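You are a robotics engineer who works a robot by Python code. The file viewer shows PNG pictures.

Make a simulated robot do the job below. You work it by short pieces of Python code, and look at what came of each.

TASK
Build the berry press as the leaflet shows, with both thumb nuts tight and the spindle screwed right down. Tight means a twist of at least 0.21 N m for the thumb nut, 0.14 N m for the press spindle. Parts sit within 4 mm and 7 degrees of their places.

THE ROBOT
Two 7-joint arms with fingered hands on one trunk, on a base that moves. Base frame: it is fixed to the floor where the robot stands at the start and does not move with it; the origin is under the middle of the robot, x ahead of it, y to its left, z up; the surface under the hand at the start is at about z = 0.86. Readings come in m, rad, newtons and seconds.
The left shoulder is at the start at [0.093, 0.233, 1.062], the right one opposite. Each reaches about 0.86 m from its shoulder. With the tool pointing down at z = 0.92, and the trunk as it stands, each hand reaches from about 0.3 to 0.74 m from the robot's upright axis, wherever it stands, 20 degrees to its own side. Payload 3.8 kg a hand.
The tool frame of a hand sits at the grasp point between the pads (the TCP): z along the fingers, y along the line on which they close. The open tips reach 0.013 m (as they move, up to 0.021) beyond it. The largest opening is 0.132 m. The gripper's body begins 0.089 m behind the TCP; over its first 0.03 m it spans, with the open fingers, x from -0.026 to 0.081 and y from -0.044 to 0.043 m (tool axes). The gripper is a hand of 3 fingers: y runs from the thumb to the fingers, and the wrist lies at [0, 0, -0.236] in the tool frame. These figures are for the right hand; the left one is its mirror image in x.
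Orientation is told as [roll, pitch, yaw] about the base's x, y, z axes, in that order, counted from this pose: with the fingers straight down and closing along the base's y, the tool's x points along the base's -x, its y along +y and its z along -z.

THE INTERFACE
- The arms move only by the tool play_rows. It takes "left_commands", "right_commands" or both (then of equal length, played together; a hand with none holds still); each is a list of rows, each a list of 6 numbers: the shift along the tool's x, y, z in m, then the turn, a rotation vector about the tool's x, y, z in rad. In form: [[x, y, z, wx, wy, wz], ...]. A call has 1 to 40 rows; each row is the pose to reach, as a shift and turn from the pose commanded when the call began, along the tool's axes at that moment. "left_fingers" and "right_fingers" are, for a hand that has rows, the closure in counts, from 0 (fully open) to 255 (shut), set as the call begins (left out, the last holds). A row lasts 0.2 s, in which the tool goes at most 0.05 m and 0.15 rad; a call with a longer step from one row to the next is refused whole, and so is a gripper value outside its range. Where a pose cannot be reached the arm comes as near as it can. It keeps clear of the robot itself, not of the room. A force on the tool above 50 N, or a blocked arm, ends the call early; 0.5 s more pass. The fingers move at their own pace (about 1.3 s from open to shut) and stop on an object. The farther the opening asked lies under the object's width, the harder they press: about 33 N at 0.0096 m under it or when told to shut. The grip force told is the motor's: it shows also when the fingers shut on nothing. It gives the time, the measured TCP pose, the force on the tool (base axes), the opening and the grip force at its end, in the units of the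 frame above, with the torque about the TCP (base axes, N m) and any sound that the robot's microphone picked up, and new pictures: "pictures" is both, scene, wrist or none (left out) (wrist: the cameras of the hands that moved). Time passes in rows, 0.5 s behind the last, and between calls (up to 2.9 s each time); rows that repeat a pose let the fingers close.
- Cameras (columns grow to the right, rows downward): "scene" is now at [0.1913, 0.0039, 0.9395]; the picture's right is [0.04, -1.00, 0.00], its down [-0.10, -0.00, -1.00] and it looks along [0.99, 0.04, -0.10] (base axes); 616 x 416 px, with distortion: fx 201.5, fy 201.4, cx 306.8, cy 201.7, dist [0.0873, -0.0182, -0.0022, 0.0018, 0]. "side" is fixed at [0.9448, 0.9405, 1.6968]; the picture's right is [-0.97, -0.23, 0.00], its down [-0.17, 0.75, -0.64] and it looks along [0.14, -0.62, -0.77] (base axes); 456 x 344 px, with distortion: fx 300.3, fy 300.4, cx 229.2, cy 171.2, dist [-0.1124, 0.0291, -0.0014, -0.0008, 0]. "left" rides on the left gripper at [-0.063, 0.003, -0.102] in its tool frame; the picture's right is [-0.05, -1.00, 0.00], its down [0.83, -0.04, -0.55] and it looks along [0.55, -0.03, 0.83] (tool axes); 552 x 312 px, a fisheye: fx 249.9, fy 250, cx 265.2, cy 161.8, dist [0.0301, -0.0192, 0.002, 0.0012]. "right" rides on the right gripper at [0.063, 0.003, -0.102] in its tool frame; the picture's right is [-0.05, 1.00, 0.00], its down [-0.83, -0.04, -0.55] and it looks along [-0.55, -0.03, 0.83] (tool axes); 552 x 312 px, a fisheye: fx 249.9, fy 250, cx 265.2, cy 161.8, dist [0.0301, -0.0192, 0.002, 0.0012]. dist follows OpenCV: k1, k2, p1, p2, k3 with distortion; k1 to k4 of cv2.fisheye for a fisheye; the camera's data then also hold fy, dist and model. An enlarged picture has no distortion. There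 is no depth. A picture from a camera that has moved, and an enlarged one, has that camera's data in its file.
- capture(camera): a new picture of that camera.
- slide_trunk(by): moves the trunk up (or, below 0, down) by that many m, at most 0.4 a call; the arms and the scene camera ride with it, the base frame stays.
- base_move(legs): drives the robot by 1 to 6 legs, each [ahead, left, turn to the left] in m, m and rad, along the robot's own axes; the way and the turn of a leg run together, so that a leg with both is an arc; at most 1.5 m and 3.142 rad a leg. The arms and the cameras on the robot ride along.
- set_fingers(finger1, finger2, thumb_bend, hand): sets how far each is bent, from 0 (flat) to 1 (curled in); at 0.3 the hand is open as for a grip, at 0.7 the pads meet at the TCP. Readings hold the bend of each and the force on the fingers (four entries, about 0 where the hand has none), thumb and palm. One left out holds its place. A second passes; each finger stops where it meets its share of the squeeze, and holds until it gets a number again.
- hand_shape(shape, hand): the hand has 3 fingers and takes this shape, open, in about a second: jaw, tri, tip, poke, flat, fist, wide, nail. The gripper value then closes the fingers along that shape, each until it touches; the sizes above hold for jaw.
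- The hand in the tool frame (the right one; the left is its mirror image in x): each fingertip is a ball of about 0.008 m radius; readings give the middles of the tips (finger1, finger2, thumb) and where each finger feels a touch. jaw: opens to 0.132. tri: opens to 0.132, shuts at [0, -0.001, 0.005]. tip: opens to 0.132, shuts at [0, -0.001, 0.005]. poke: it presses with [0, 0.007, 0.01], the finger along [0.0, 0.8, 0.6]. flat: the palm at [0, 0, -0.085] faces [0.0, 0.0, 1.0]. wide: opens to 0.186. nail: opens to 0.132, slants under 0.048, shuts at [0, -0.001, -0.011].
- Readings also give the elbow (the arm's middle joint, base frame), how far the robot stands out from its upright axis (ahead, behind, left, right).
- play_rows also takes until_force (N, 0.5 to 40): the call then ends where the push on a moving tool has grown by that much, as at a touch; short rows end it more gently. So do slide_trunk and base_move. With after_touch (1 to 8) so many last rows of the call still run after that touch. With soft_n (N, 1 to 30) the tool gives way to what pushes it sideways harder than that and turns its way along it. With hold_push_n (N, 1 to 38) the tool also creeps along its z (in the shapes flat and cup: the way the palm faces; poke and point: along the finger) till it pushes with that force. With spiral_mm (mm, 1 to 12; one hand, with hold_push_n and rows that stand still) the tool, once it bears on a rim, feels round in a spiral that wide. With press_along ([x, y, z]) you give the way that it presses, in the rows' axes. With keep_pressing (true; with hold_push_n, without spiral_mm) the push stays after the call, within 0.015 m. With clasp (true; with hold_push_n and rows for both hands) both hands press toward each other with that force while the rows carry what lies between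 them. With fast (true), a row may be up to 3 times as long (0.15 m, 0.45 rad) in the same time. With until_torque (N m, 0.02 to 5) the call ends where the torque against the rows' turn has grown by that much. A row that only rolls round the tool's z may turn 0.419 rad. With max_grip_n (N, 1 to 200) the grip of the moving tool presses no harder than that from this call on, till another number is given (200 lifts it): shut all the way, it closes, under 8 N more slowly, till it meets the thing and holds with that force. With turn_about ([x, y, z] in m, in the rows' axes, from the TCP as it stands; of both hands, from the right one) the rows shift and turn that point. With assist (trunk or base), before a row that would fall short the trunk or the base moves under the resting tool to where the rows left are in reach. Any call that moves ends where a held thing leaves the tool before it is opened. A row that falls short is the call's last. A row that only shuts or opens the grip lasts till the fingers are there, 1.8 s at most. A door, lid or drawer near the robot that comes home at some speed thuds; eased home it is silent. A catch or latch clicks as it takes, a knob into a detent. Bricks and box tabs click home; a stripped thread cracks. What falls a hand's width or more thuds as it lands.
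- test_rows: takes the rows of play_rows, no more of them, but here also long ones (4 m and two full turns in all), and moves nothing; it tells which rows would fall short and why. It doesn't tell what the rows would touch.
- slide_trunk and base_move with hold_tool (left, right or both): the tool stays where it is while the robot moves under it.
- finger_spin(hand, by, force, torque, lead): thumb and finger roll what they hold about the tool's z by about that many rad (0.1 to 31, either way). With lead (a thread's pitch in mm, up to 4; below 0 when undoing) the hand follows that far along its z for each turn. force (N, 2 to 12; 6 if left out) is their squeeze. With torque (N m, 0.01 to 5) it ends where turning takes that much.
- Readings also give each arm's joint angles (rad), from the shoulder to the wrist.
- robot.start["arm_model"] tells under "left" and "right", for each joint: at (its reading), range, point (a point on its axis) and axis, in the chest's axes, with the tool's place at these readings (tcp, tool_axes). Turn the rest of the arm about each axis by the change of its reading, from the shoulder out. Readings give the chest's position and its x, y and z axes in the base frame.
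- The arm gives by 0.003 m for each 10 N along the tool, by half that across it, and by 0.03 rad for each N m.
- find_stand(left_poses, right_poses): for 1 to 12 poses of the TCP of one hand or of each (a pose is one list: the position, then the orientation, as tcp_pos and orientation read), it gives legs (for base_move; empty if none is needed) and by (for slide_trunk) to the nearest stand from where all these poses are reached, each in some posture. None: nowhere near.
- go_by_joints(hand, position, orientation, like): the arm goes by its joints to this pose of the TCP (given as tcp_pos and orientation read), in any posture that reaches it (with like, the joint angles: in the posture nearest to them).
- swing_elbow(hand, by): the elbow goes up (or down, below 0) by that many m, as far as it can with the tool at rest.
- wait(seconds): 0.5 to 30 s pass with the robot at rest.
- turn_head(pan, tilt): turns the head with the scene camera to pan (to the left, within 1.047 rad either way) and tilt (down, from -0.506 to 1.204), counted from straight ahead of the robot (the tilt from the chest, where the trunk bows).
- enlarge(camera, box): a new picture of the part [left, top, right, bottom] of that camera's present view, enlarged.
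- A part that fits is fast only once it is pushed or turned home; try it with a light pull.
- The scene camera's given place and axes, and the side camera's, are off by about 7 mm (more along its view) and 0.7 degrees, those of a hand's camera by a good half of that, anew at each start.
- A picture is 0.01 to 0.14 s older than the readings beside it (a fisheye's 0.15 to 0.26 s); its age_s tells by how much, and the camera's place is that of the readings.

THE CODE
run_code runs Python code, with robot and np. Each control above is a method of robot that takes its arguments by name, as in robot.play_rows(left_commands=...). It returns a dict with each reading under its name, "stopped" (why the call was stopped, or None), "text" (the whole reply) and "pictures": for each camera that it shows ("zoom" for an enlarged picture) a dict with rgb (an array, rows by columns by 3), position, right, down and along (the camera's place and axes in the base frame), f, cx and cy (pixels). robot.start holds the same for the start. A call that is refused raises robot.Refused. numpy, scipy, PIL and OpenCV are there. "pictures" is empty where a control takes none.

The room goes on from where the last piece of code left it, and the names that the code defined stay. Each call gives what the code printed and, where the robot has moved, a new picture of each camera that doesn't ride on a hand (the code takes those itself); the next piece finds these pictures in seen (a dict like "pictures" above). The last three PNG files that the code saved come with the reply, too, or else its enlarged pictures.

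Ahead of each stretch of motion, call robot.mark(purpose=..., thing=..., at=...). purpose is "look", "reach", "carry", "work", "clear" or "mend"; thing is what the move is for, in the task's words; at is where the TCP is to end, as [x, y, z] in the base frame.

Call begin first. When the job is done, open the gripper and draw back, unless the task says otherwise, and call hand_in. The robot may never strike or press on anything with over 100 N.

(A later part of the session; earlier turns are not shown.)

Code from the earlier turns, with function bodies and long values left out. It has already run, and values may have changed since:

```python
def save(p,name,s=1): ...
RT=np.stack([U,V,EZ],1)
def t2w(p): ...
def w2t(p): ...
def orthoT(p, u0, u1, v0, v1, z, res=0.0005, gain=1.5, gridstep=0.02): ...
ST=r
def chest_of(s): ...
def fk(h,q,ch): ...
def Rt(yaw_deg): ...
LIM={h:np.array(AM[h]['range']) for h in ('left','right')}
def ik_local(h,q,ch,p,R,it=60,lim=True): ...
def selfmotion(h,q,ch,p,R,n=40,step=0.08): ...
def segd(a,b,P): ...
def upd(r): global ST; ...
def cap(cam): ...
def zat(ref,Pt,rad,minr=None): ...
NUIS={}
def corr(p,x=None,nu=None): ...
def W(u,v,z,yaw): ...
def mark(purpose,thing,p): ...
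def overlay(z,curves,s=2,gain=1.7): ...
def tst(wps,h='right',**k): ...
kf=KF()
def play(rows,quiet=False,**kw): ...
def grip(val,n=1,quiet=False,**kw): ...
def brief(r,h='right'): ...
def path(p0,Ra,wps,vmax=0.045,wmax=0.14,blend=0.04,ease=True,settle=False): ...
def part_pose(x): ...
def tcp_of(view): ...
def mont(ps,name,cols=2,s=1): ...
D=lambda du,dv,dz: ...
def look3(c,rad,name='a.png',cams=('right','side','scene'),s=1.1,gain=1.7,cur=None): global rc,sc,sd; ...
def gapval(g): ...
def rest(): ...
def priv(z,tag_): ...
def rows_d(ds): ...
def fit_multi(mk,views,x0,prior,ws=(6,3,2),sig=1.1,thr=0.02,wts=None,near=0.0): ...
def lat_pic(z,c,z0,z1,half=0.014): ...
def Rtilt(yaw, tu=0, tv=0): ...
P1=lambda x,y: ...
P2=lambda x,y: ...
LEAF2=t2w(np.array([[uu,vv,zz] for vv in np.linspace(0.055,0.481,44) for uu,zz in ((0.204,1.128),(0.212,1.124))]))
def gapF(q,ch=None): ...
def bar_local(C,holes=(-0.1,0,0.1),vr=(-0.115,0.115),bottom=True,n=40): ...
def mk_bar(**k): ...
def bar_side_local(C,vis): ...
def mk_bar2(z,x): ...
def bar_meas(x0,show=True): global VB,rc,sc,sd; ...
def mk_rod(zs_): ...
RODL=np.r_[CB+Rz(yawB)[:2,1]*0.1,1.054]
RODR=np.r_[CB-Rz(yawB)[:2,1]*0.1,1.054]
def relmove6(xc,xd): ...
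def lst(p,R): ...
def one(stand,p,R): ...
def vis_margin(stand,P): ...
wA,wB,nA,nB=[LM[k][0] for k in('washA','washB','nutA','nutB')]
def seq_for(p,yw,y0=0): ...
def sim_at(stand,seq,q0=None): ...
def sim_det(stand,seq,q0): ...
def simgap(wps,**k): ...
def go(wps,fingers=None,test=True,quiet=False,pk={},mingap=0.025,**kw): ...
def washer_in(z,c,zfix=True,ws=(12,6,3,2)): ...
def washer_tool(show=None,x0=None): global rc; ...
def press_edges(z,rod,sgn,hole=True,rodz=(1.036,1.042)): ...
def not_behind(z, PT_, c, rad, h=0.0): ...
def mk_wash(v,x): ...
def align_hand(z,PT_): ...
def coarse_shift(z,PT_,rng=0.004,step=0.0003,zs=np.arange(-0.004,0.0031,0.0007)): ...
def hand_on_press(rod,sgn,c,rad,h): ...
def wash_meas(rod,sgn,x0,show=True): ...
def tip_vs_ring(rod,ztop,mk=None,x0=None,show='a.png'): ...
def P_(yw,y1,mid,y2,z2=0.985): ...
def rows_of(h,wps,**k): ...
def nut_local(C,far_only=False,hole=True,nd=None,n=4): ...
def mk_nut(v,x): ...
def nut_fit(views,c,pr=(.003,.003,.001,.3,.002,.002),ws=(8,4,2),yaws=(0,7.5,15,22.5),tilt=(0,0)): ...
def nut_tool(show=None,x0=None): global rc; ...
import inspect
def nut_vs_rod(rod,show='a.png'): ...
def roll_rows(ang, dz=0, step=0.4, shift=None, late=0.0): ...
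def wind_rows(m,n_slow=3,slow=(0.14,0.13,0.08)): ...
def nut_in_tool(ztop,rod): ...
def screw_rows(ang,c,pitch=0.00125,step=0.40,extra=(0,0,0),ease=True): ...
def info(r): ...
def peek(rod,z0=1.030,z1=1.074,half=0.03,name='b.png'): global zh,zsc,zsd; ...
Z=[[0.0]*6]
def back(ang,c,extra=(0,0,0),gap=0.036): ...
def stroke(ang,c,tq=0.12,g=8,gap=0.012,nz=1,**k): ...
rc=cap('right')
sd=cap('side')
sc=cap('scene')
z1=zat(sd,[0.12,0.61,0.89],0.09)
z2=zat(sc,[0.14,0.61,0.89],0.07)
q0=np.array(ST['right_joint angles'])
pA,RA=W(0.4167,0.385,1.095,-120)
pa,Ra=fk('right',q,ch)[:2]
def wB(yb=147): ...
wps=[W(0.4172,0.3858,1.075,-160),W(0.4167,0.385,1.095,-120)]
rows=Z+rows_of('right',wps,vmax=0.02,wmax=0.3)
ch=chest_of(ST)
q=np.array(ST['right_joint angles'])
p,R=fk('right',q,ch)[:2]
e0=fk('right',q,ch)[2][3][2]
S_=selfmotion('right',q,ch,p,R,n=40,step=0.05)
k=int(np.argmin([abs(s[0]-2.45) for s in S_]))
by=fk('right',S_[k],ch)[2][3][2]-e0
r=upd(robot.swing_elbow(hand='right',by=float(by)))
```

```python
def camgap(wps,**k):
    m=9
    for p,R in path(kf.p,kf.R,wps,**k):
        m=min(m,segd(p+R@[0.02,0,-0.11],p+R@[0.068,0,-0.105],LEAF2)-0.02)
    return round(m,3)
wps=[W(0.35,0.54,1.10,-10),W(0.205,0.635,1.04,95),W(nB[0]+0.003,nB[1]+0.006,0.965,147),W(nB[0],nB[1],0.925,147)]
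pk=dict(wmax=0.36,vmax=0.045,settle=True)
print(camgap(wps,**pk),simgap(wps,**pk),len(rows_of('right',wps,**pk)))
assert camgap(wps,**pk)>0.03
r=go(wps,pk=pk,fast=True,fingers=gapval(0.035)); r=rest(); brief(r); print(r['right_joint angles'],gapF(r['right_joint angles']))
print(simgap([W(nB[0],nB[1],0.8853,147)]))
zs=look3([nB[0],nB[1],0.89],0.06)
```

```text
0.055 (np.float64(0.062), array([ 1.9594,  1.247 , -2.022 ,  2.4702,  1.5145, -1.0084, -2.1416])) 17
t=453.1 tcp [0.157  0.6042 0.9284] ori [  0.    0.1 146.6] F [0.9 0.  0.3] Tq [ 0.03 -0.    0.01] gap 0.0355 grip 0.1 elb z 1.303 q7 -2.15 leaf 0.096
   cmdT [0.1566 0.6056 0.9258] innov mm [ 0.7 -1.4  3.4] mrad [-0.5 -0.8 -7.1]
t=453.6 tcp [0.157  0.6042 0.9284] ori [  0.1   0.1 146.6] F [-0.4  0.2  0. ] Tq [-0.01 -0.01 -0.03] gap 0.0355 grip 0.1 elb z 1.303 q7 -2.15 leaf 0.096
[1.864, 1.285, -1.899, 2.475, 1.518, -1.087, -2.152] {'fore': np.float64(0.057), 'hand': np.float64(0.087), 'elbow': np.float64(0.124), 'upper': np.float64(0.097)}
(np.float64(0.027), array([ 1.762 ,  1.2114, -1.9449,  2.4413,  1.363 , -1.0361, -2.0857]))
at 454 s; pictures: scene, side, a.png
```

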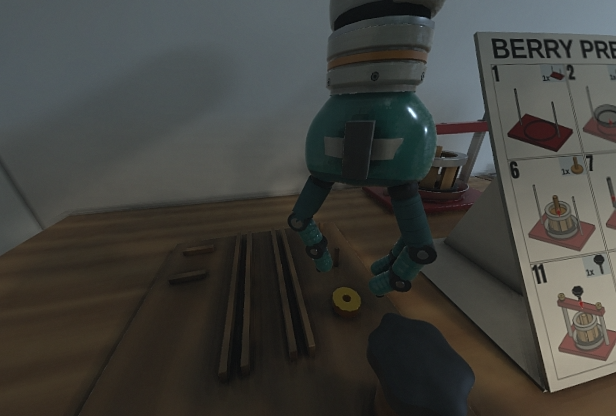

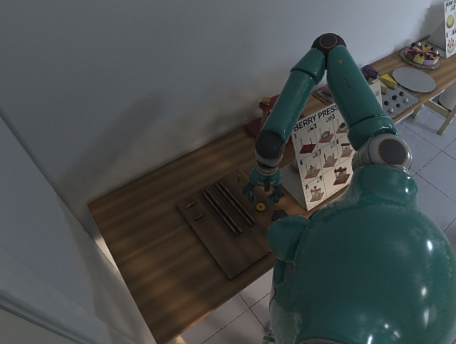

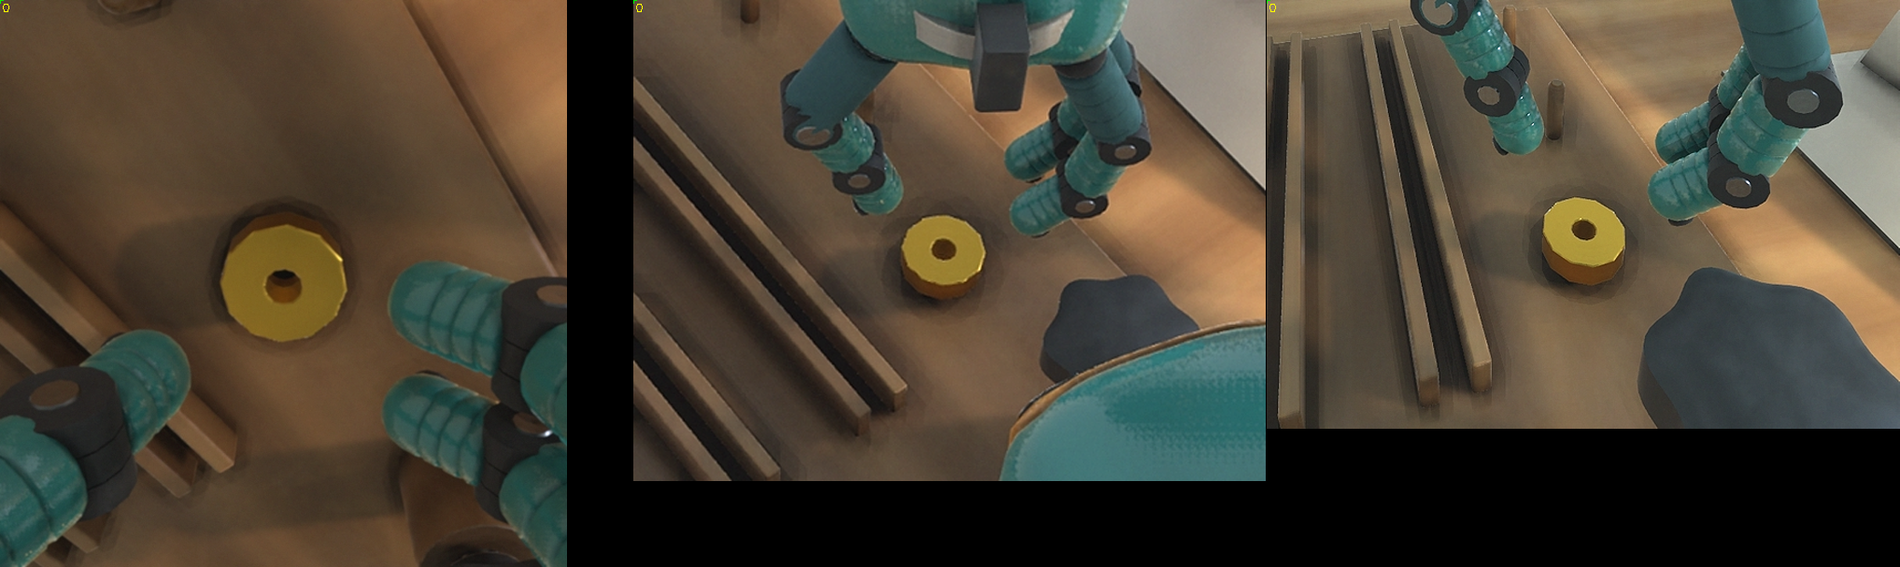

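```python
z=priv(zat(rc,nB[:3],0.03),'nb'); NUIS.pop(z['key'],None); pv,Rv=tcp_of(rc)
x,res,n=nut_fit([z],np.r_[nB[:2],0.8853],pr=(.003,.003,.003,.3,.002,.002),ws=(20,10,4,2),yaws=(0,10,20))
loc=Rv.T@(part_pose(x)[0]-pv); print(x[:3],np.degrees(x[3]),res,n,'in tool',loc)
x2,res,n=nut_fit([z],np.r_[nB[:2],0.8853],pr=(.003,.003,.0001,.3,.002,.002),ws=(20,10,4,2),yaws=(0,10,20)); print(x2[:3],res,n,Rv.T@(part_pose(x2)[0]-pv))
print(w2t(pv),w2t(kf.p))
save(overlay(z,[mk_nut(z,x)(x)[0]],1.3,1.7),'a.png')
```

```text
[0.1555 0.6069 0.8806] 19.838170754845198 0.086 [22] in tool [-0.0029 -0.0025  0.0463]
[0.1582 0.6047 0.8853] 0.048 [54] [ 0.0005 -0.0022  0.0416]
[0.1565 0.6032 0.9269] [0.1567 0.6054 0.9263]
at 454 s; pictures: a.png
```

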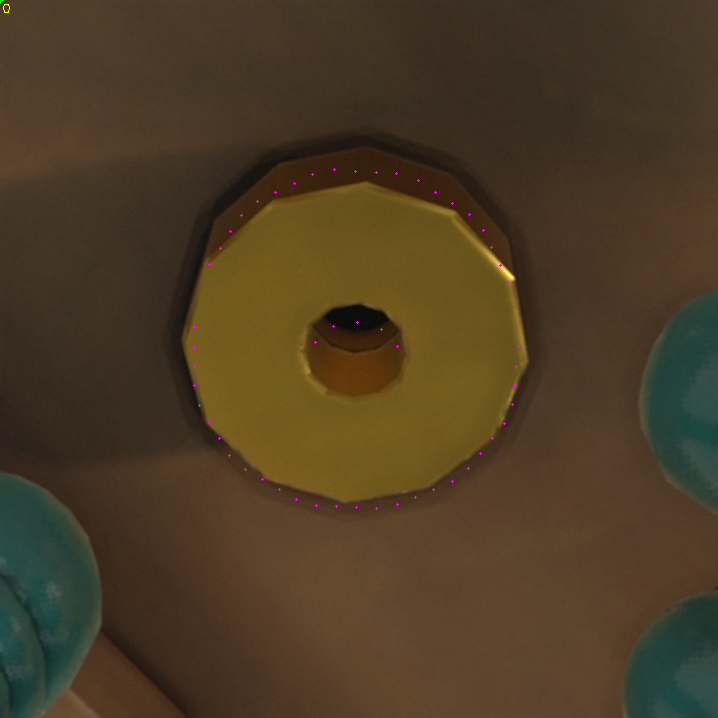

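```python
x3,res,n=fit_multi(mk_nut,[z],x2,(.003,.003,.003,.3,.002,.002),ws=(4,2,2)); loc=Rv.T@(part_pose(x3)[0]-pv); print(x3[:3],res,n,loc)
assert n[0]>45
d=loc-np.array([-0.0006,-0.0006,-0.0003]); print(d)
tgp=kf.p+kf.R@d; print(w2t(tgp))
r=go([(tgp,kf.R)],pk=dict(vmax=0.015,settle=True),mingap=0.02,until_force=4); r=rest(); brief(r); print(gapF(r['right_joint angles']))
rc=cap('right'); x=nut_in_tool(0.8853,x3[:2])
zs=look3([nB[0],nB[1],0.89],0.05)
```

```text
[0.1581 0.6048 0.8851] 0.03 [54] [ 0.0004 -0.0022  0.0418]
[ 0.001  -0.0016  0.0421]
[0.1584 0.6062 0.8842]
t=455.9 tcp [0.1581 0.6071 0.8855] ori [  0.1   0.1 146.6] F [ 0.1 -0.  -0.7] Tq [-0.01  0.01  0.03] gap 0.0355 grip 0.1 elb z 1.276 q7 -2.09 leaf 0.066
   cmdT [0.1585 0.6064 0.8844] innov mm [-0.3  0.9  1.3] mrad [-2.2 -0.5 -5. ]
t=456.4 tcp [0.158  0.6071 0.8856] ori [  0.1   0.1 146.6] F [-0.1  0.   0.2] Tq [ 0.02  0.01 -0.02] gap 0.0355 grip 0.0 elb z 1.276 q7 -2.09 leaf 0.066
{'fore': np.float64(0.027), 'hand': np.float64(0.089), 'elbow': np.float64(0.101), 'upper': np.float64(0.075)}
nut [0.1575 0.6056 0.885 ] 4.4 0.075 [52] in tool mm [0.7 0.3 0.2]
at 456 s; pictures: scene, side, a.png
```

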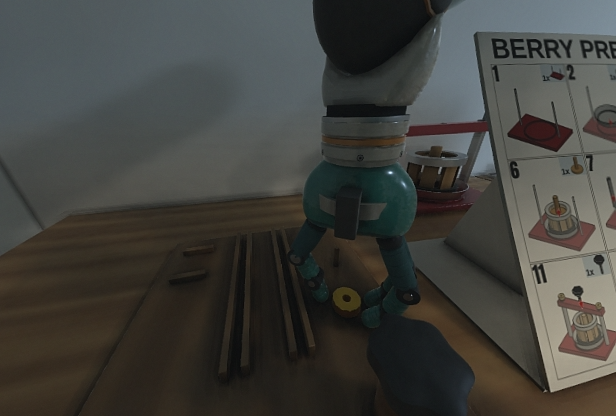

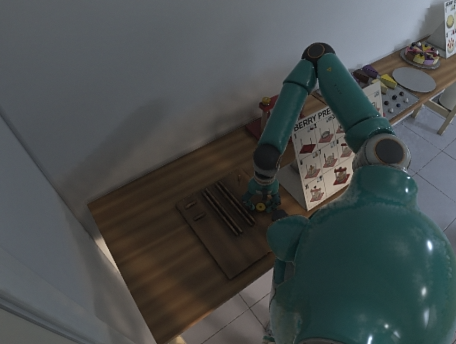

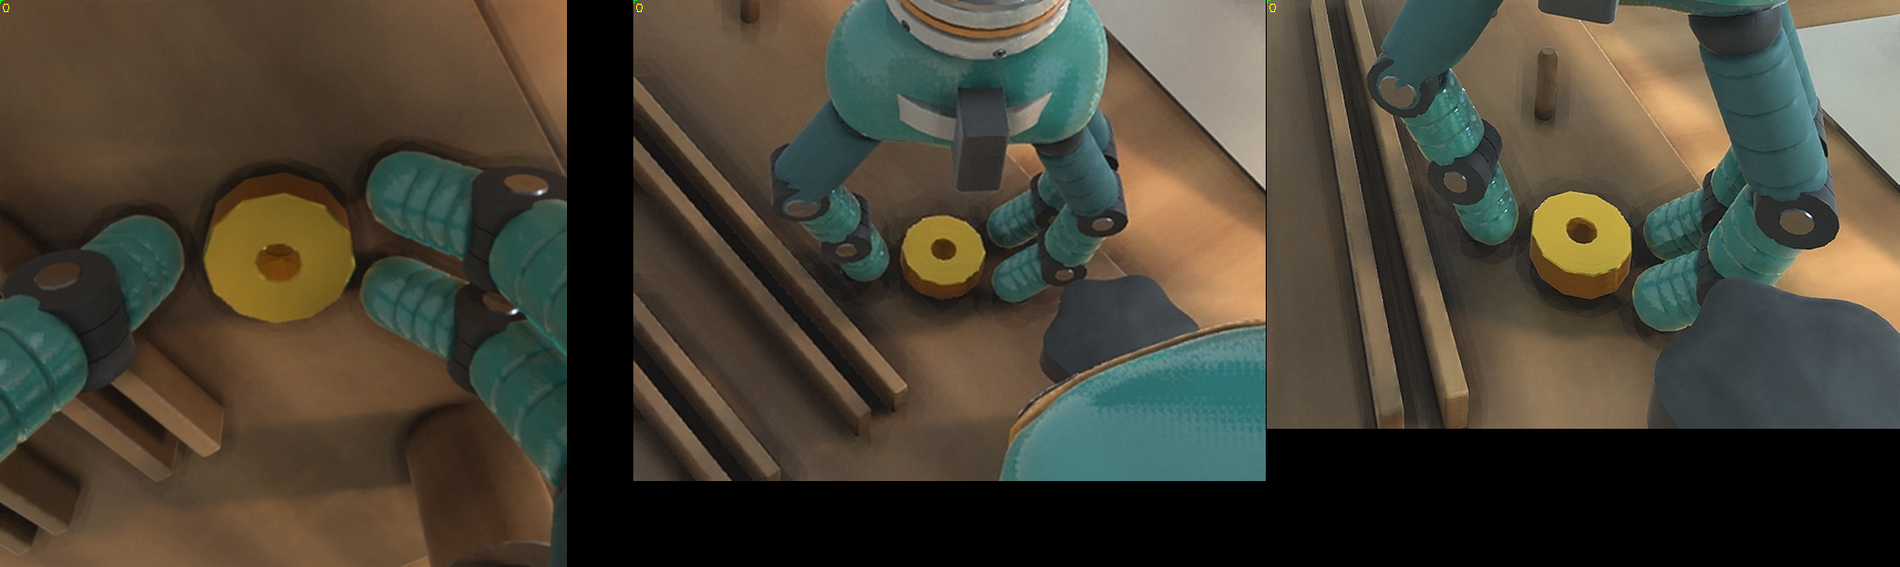

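```python
r=grip(gapval(0.012),n=3,max_grip_n=11); r=rest(); brief(r); info(r)
x,HN,z=nut_tool('a.png')
```

```text
grip: stop None gap 0.0229 N 9.9 tips [[0.0117, 0.0194, 0.0053], [-0.0126, 0.019, 0.0048], [0.0005, -0.0174, 0.0033]] ff [4.4, 4.2, 0.2, 0.0, 8.3, 0.1] bend [0.63, 0.64, 0.64] F [-0.1  0.6  0.2]
t=458.4 tcp [0.1581 0.6071 0.8855] ori [  0.1   0.1 146.6] F [-1.   0.4  0. ] Tq [ 0.03 -0.02 -0.01] gap 0.0226 grip 10.7 elb z 1.276 q7 -2.09 leaf 0.066
Traceback (most recent call last):
  File "code204", line 1, in <module>
    r=grip(gapval(0.012),n=3,max_grip_n=11); r=rest(); brief(r); info(r)
                                                                 ~~~~^^^
  File "code191", line 9, in info
    def info(r): print('   mean F',(np.array(r['right_mean force'])@RT).round(1) if r.get('right_mean force') is not None else None,'tips',(np.array(r['right_fingertips'])*1000).round(1).tolist(),'ff',r['right_finger forces'],r["right joints allow a turn about the tool's z of"])
                                                                                                                                                                                                                                  ~^^^^^^^^^^^^^^^^^^^^^^^^^^^^^^^^^^^^^^^^^^^^^^^^^^^
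KeyError: "right joints allow a turn about the tool's z of"
at 458 s; pictures: scene, side
```

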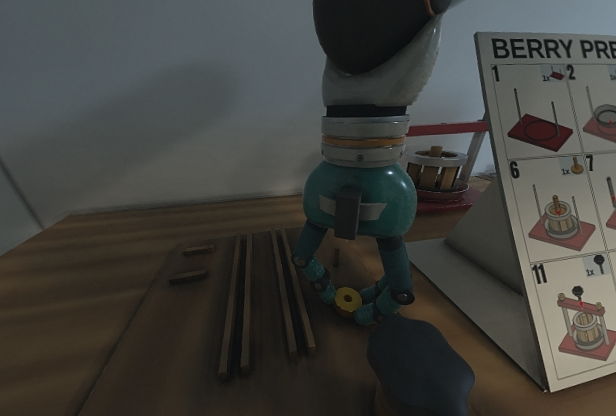

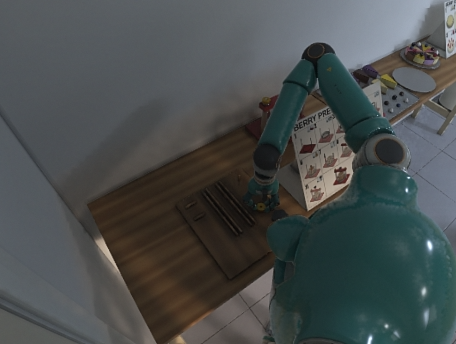

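```python
def info(r): print('   mean F',(np.array(r['right_mean force'])@RT).round(1) if r.get('right_mean force') is not None else None,'tips',(np.array(r['right_fingertips'])*1000).round(1).tolist(),'ff',r['right_finger forces'],r.get("right joints allow a turn about the tool's z of"))
info(r)
x,HN,z=nut_tool('a.png')
for yr in (100,90,80,70):
    wps=[W(0.158,0.607,0.93,146.6),W(0.19,0.625,1.02,135),W(0.35,0.52,1.11,110),W(0.405,0.36,1.12,yr+5),W(0.4134,0.20,1.11,yr),W(0.4134,0.1858,1.075,yr)]
    print(yr,tst(wps),simgap(wps),camgap(wps))
```

```text
mean F [ 0.   0.1 -0.3] tips [[11.7, 19.4, 5.3], [-12.6, 19.0, 4.8], [0.5, -17.4, 3.3]] ff [5.3, 4.4, 0.1, 0.1, 9.1, 0.0] None
nut [0.1569 0.6043 0.8851] [-118.4    1.    -1.2] 0.037 [41] in tool [ 0.0008  0.0018 -0.0001] axis [-0.0057  0.0303 -0.9995]
100 right hand would fall short: row 15, 16, 17, 18 (row 15: joint 6, 7 at its end (1 is at the shoulder); short by 0.009 m and 0.0 rad; another posture of the arm reaches the last pose; with assist the r (np.float64(0.046), array([ 1.6706,  1.897 , -1.6634,  1.1568,  1.8843, -1.5995, -3.002 ])) 0.072
90 right hand would fall short: row 17, 18 (row 17: joint 7 at its end (1 is at the shoulder); short by 0.009 m and 0.0 rad; another posture of the arm reaches the last pose; with assist the robot looks  (np.float64(0.046), array([ 1.8751,  1.895 , -1.8745,  1.1532,  1.8828, -1.5922, -3.002 ])) 0.072
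80 every row is in reach (np.float64(0.046), array([ 1.9674,  1.8933, -1.9705,  1.1504,  1.883 , -1.5886, -2.9172])) 0.072
70 every row is in reach (np.float64(0.046), array([ 1.9758,  1.8931, -1.9792,  1.1502,  1.8831, -1.5882, -2.7428])) 0.072
at 458 s; pictures: scene, side, a.png
```

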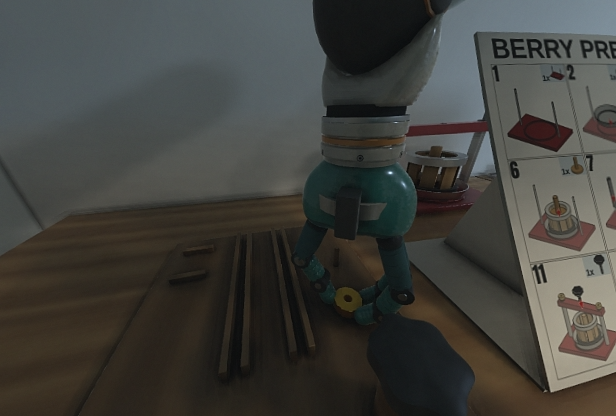

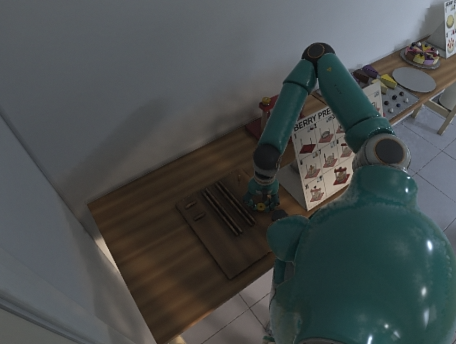

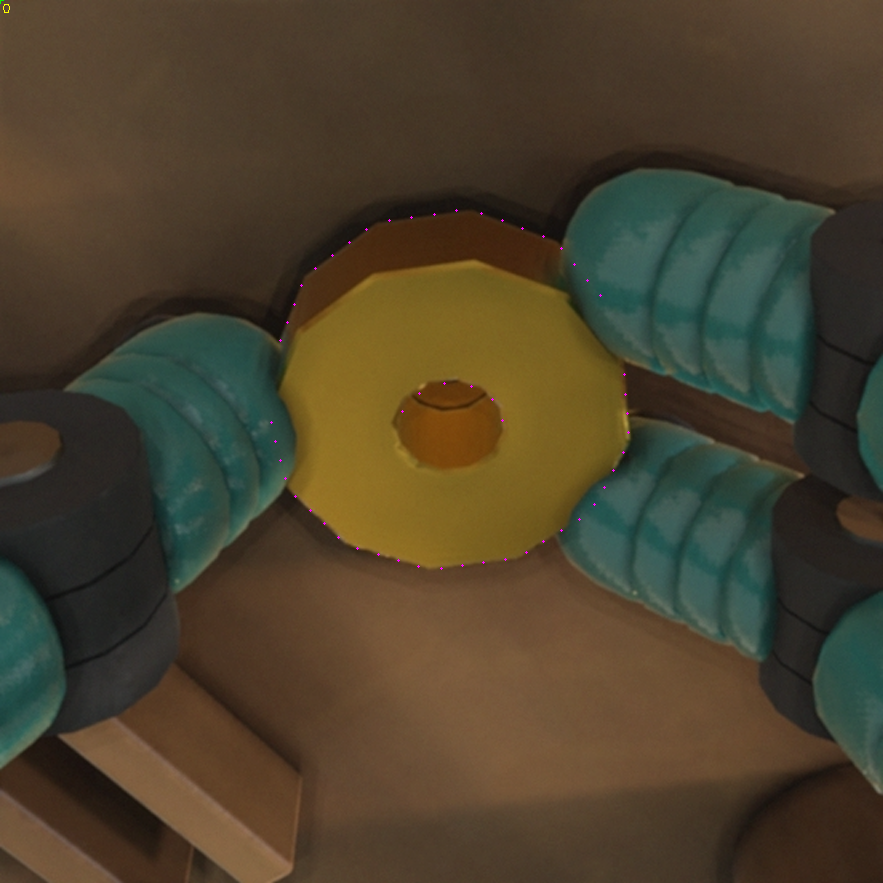

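```python
pn,Rn=HN; Rg=Rt(72); nb_tool=pn+np.array([0,0,0.015])
tg=t2w([RODR[0]+0.0012,RODR[1],1.054+0.006])-Rg@nb_tool; print(w2t(tg))
wps=[W(0.158,0.607,0.93,146.6),W(0.19,0.625,1.02,135),W(0.35,0.52,1.11,110),W(0.405,0.36,1.12,85),(tg+D(0,0.012,0.032),Rg),(tg,Rg)]
mark('carry','thumb nut',w2t(tg)-[0,0,0.019])
r=go(wps,pk=dict(settle=True)); r=rest(); brief(r); info(r)
zs=look3([RODR[0],RODR[1],1.058],0.03)
```

```text
[0.4166 0.1861 1.0749]
t=463.1 tcp [0.4161 0.1863 1.0754] ori [-0.1 -0.1 72.2] F [-0.8  0.2  0.5] Tq [-0.03  0.02  0.03] gap 0.0226 grip 11.0 elb z 1.297 q7 -2.79 leaf 0.172
   cmdT [0.4166 0.1861 1.075 ] innov mm [-0.5  0.2  0.5] mrad [ 0.3 -2.2  3.9]
t=463.6 tcp [0.4157 0.1856 1.0768] ori [-0.1  0.  72.2] F [-0.1 -1.  -1.6] Tq [-0.   -0.06  0.  ] gap 0.0226 grip 10.4 elb z 1.297 q7 -2.79 leaf 0.173
   mean F [ 0.2 -0.5 -0.7] tips [[11.7, 19.4, 5.3], [-12.2, 18.3, 4.8], [0.5, -17.4, 3.3]] ff [5.1, 4.1, 0.1, 0.0, 8.8, 0.1] None
at 464 s; pictures: scene, side, a.png
```

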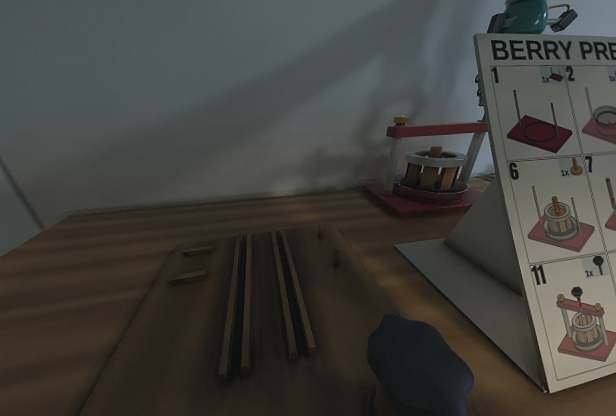

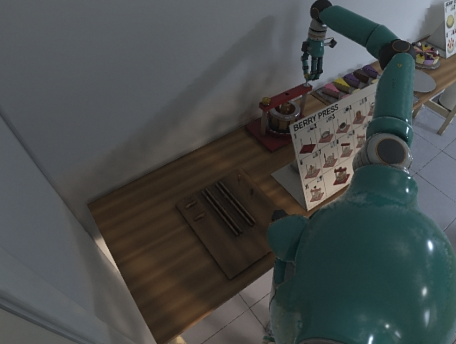

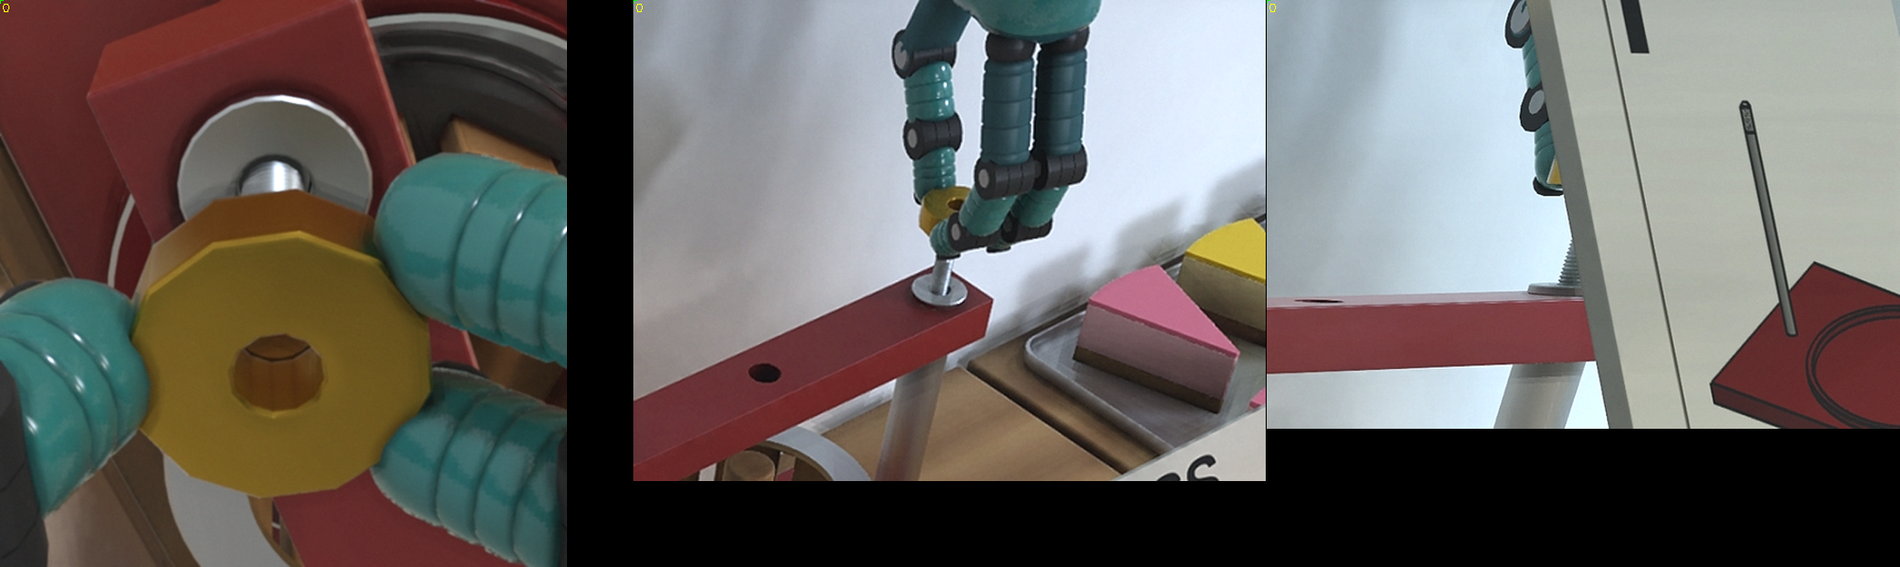

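```python
zh,zsd,zsc=zs
mont([lat_pic(zsc,RODR,1.030,1.085,0.02),lat_pic(zsd,RODR,1.030,1.085,0.02)],'b.png',2)
def rel_hand(rod,show='a.png'):
    z=priv(zat(rc,[rod[0],rod[1],1.056],0.03),'nv'); NUIS.pop(z['key'],None); pv,Rv=tcp_of(rc)
    xw,res,n=fit_multi(mk_wash,[z],np.r_[rod[:2],1.037,0,0],[.003,.003,.0001,.002,.002],ws=(20,10,4,2))
    xw2,res_,n_=fit_multi(mk_wash,[z],xw,[.003,.003,.003,.002,.002],ws=(4,2,2))
    c=w2t(pv+Rv@HN[0]); yv=np.degrees(np.arctan2(*(Rv[:,1]@RT)[1::-1]))
    xn,res2,n2=nut_fit([z],c,pr=(.003,.003,.003,.3,.06,.06),ws=(14,7,3,2),yaws=(yv,yv+15))
    p,R=part_pose(xn)
    print('washer',xw[:3],res,n,'free',xw2[:3],res_,'nut',xn[:3],np.degrees(xn[4:]).round(1),res2,n2,'in tool',(Rv.T@(p-pv)*1000).round(1))
    print('top off mm',((xn[:2]-xw[:2])*1000).round(2),((xn[:2]-xw2[:2])*1000).round(2),'bottom',((w2t(p-0.015*R[:,2])[:2]-xw2[:2])*1000).round(2),'height over washer',xn[2]-xw2[2])
    if show: save(overlay(z,[mk_wash(z,xw2)(xw2)[0],mk_nut(z,xn)(xn)[0]],1.5,1.8),show)
rel_hand(RODR)
```

```text
washer [0.4135 0.1841 1.037 ] 0.056 [65] free [0.4135 0.1842 1.0369] 0.05 nut [0.4135 0.1846 1.0766] [ 0.2 -1.7] 0.066 [39] in tool [0.6 1.4 0.5]
top off mm [0.05 0.5 ] [0.03 0.46] bottom [0.46 0.5 ] height over washer 0.039761548347653664
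at 464 s; pictures: b.png, a.png
```

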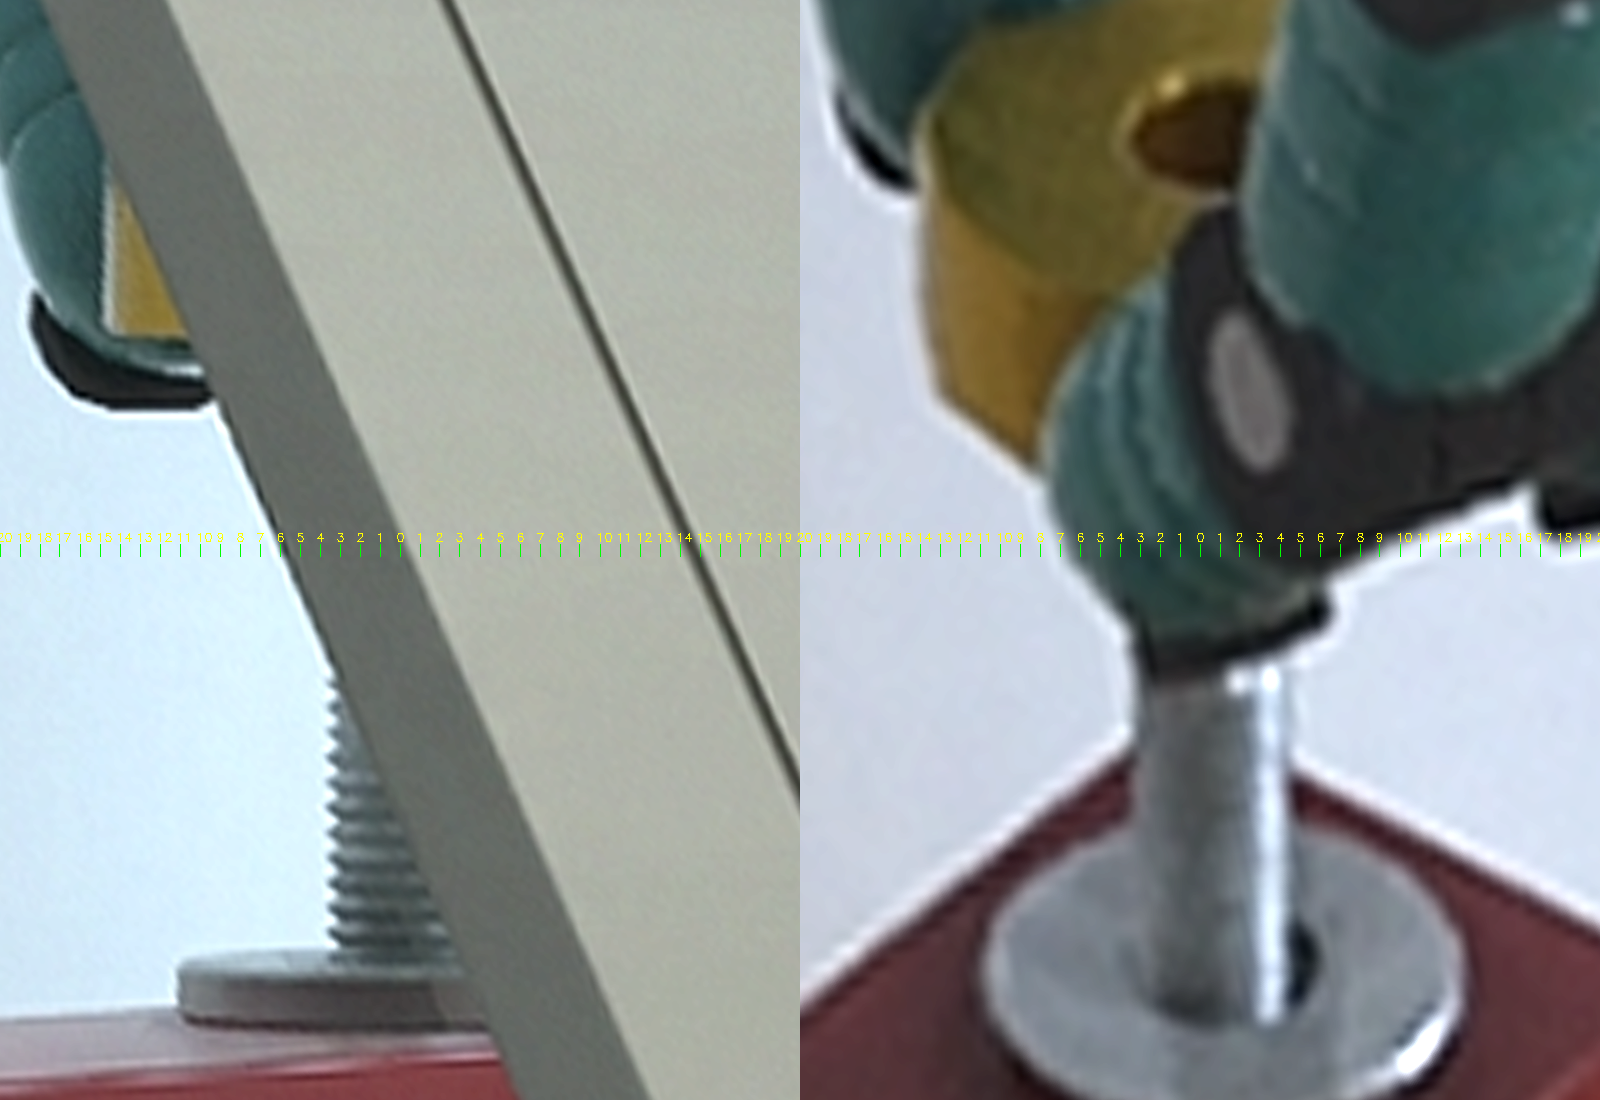

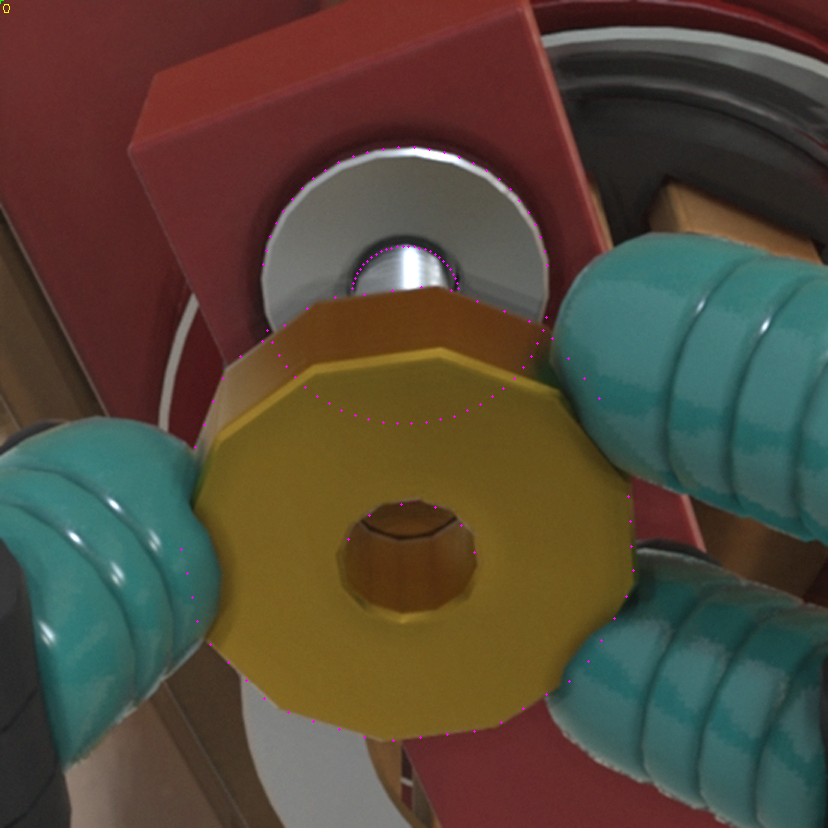

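```python
r=play(rows_d([(0,0,-d/1000) for d in (3,6,7.5,9,10.5,12,14.5,17,19.5)]),until_force=2.5); info(r)
if r['stopped'] is None:
    r=play(Z*6,hold_push_n=2.5); info(r)
zs=look3([RODR[0],RODR[1],1.05],0.03,None); zh,zsd,zsc=zs
mont([lat_pic(zsc,RODR,1.030,1.074,0.02),lat_pic(zsd,RODR,1.020,1.074,0.02),overlay(zh,[],1.3,1.7)],'b.png',3)
```

```text
t=465.5 tcp [0.416  0.1868 1.0722] ori [-0.1  0.  72.2] F [-0.9 -0.5 -0.7] Tq [-0.01  0.01  0.02] gap 0.0226 grip 11.3 elb z 1.296 q7 -2.78 leaf 0.171
   > stopped in row 7 (right hand): the force on the tool changed by as much as was asked; the commanded pose now lies on the row's line, as far along as the tool got
   cmdT [0.4165 0.1863 1.0722] innov mm [-0.5  0.7  0. ] mrad [-0.3 -1.2  3.2]
   mean F None tips [[12.1, 18.9, 4.8], [-12.5, 18.6, 3.4], [0.5, -17.4, 3.3]] ff [5.3, 4.4, 0.0, 0.0, 9.3, 0.0] [5.76, -0.175]
at 466 s; pictures: scene, side, b.png
```

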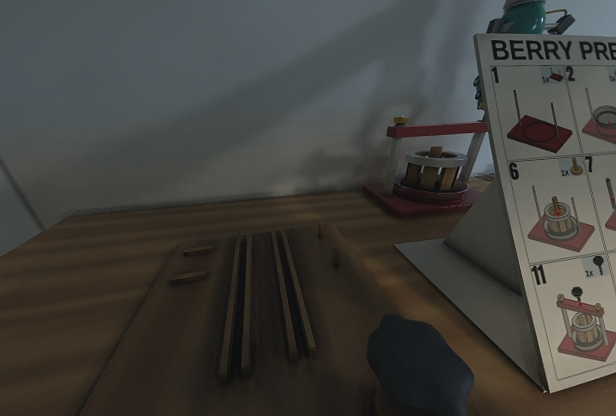

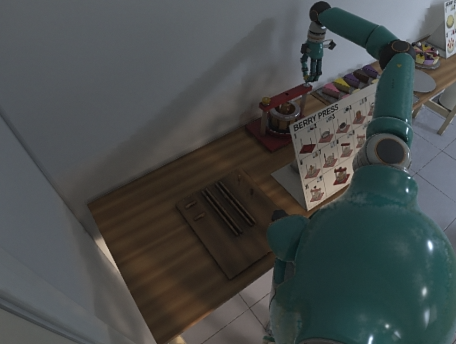

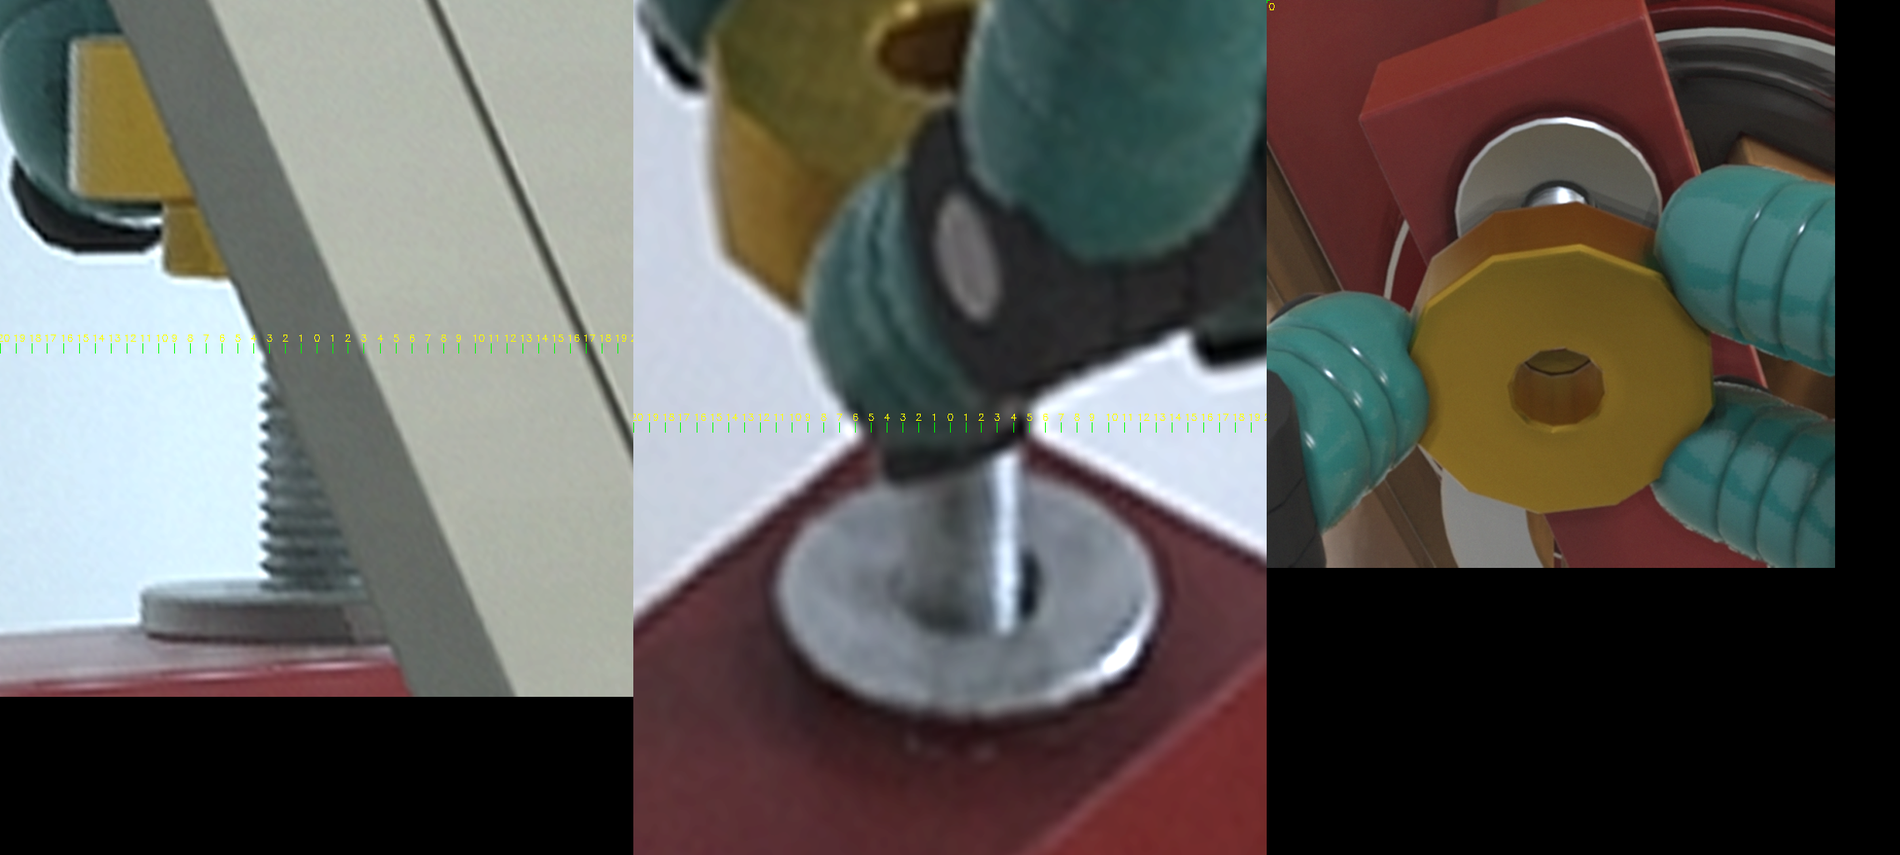

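```python
r=rest(); brief(r)
zs=look3([RODR[0],RODR[1],1.058],0.03,None); zh,zsd,zsc=zs
mont([lat_pic(zsc,RODR,1.030,1.080,0.02),lat_pic(zsd,RODR,1.030,1.080,0.02)],'b.png',2)
rel_hand(RODR)
```

```text
t=466.1 tcp [0.4167 0.1857 1.0738] ori [-0.1 -0.1 72.1] F [0.7 0.3 0.1] Tq [0.01 0.01 0.03] gap 0.0226 grip 11.1 elb z 1.296 q7 -2.78 leaf 0.172
washer [0.4136 0.184  1.037 ] 0.072 [64] free [0.4136 0.184  1.037 ] 0.074 nut [0.4145 0.1857 1.0726] [ 0.5 -1.4] 0.069 [36] in tool [0.4 1.4 0.7]
top off mm [0.93 1.7 ] [0.92 1.71] bottom [1.29 1.84] height over washer 0.035592592456045624
at 466 s; pictures: scene, side, b.png, a.png
```

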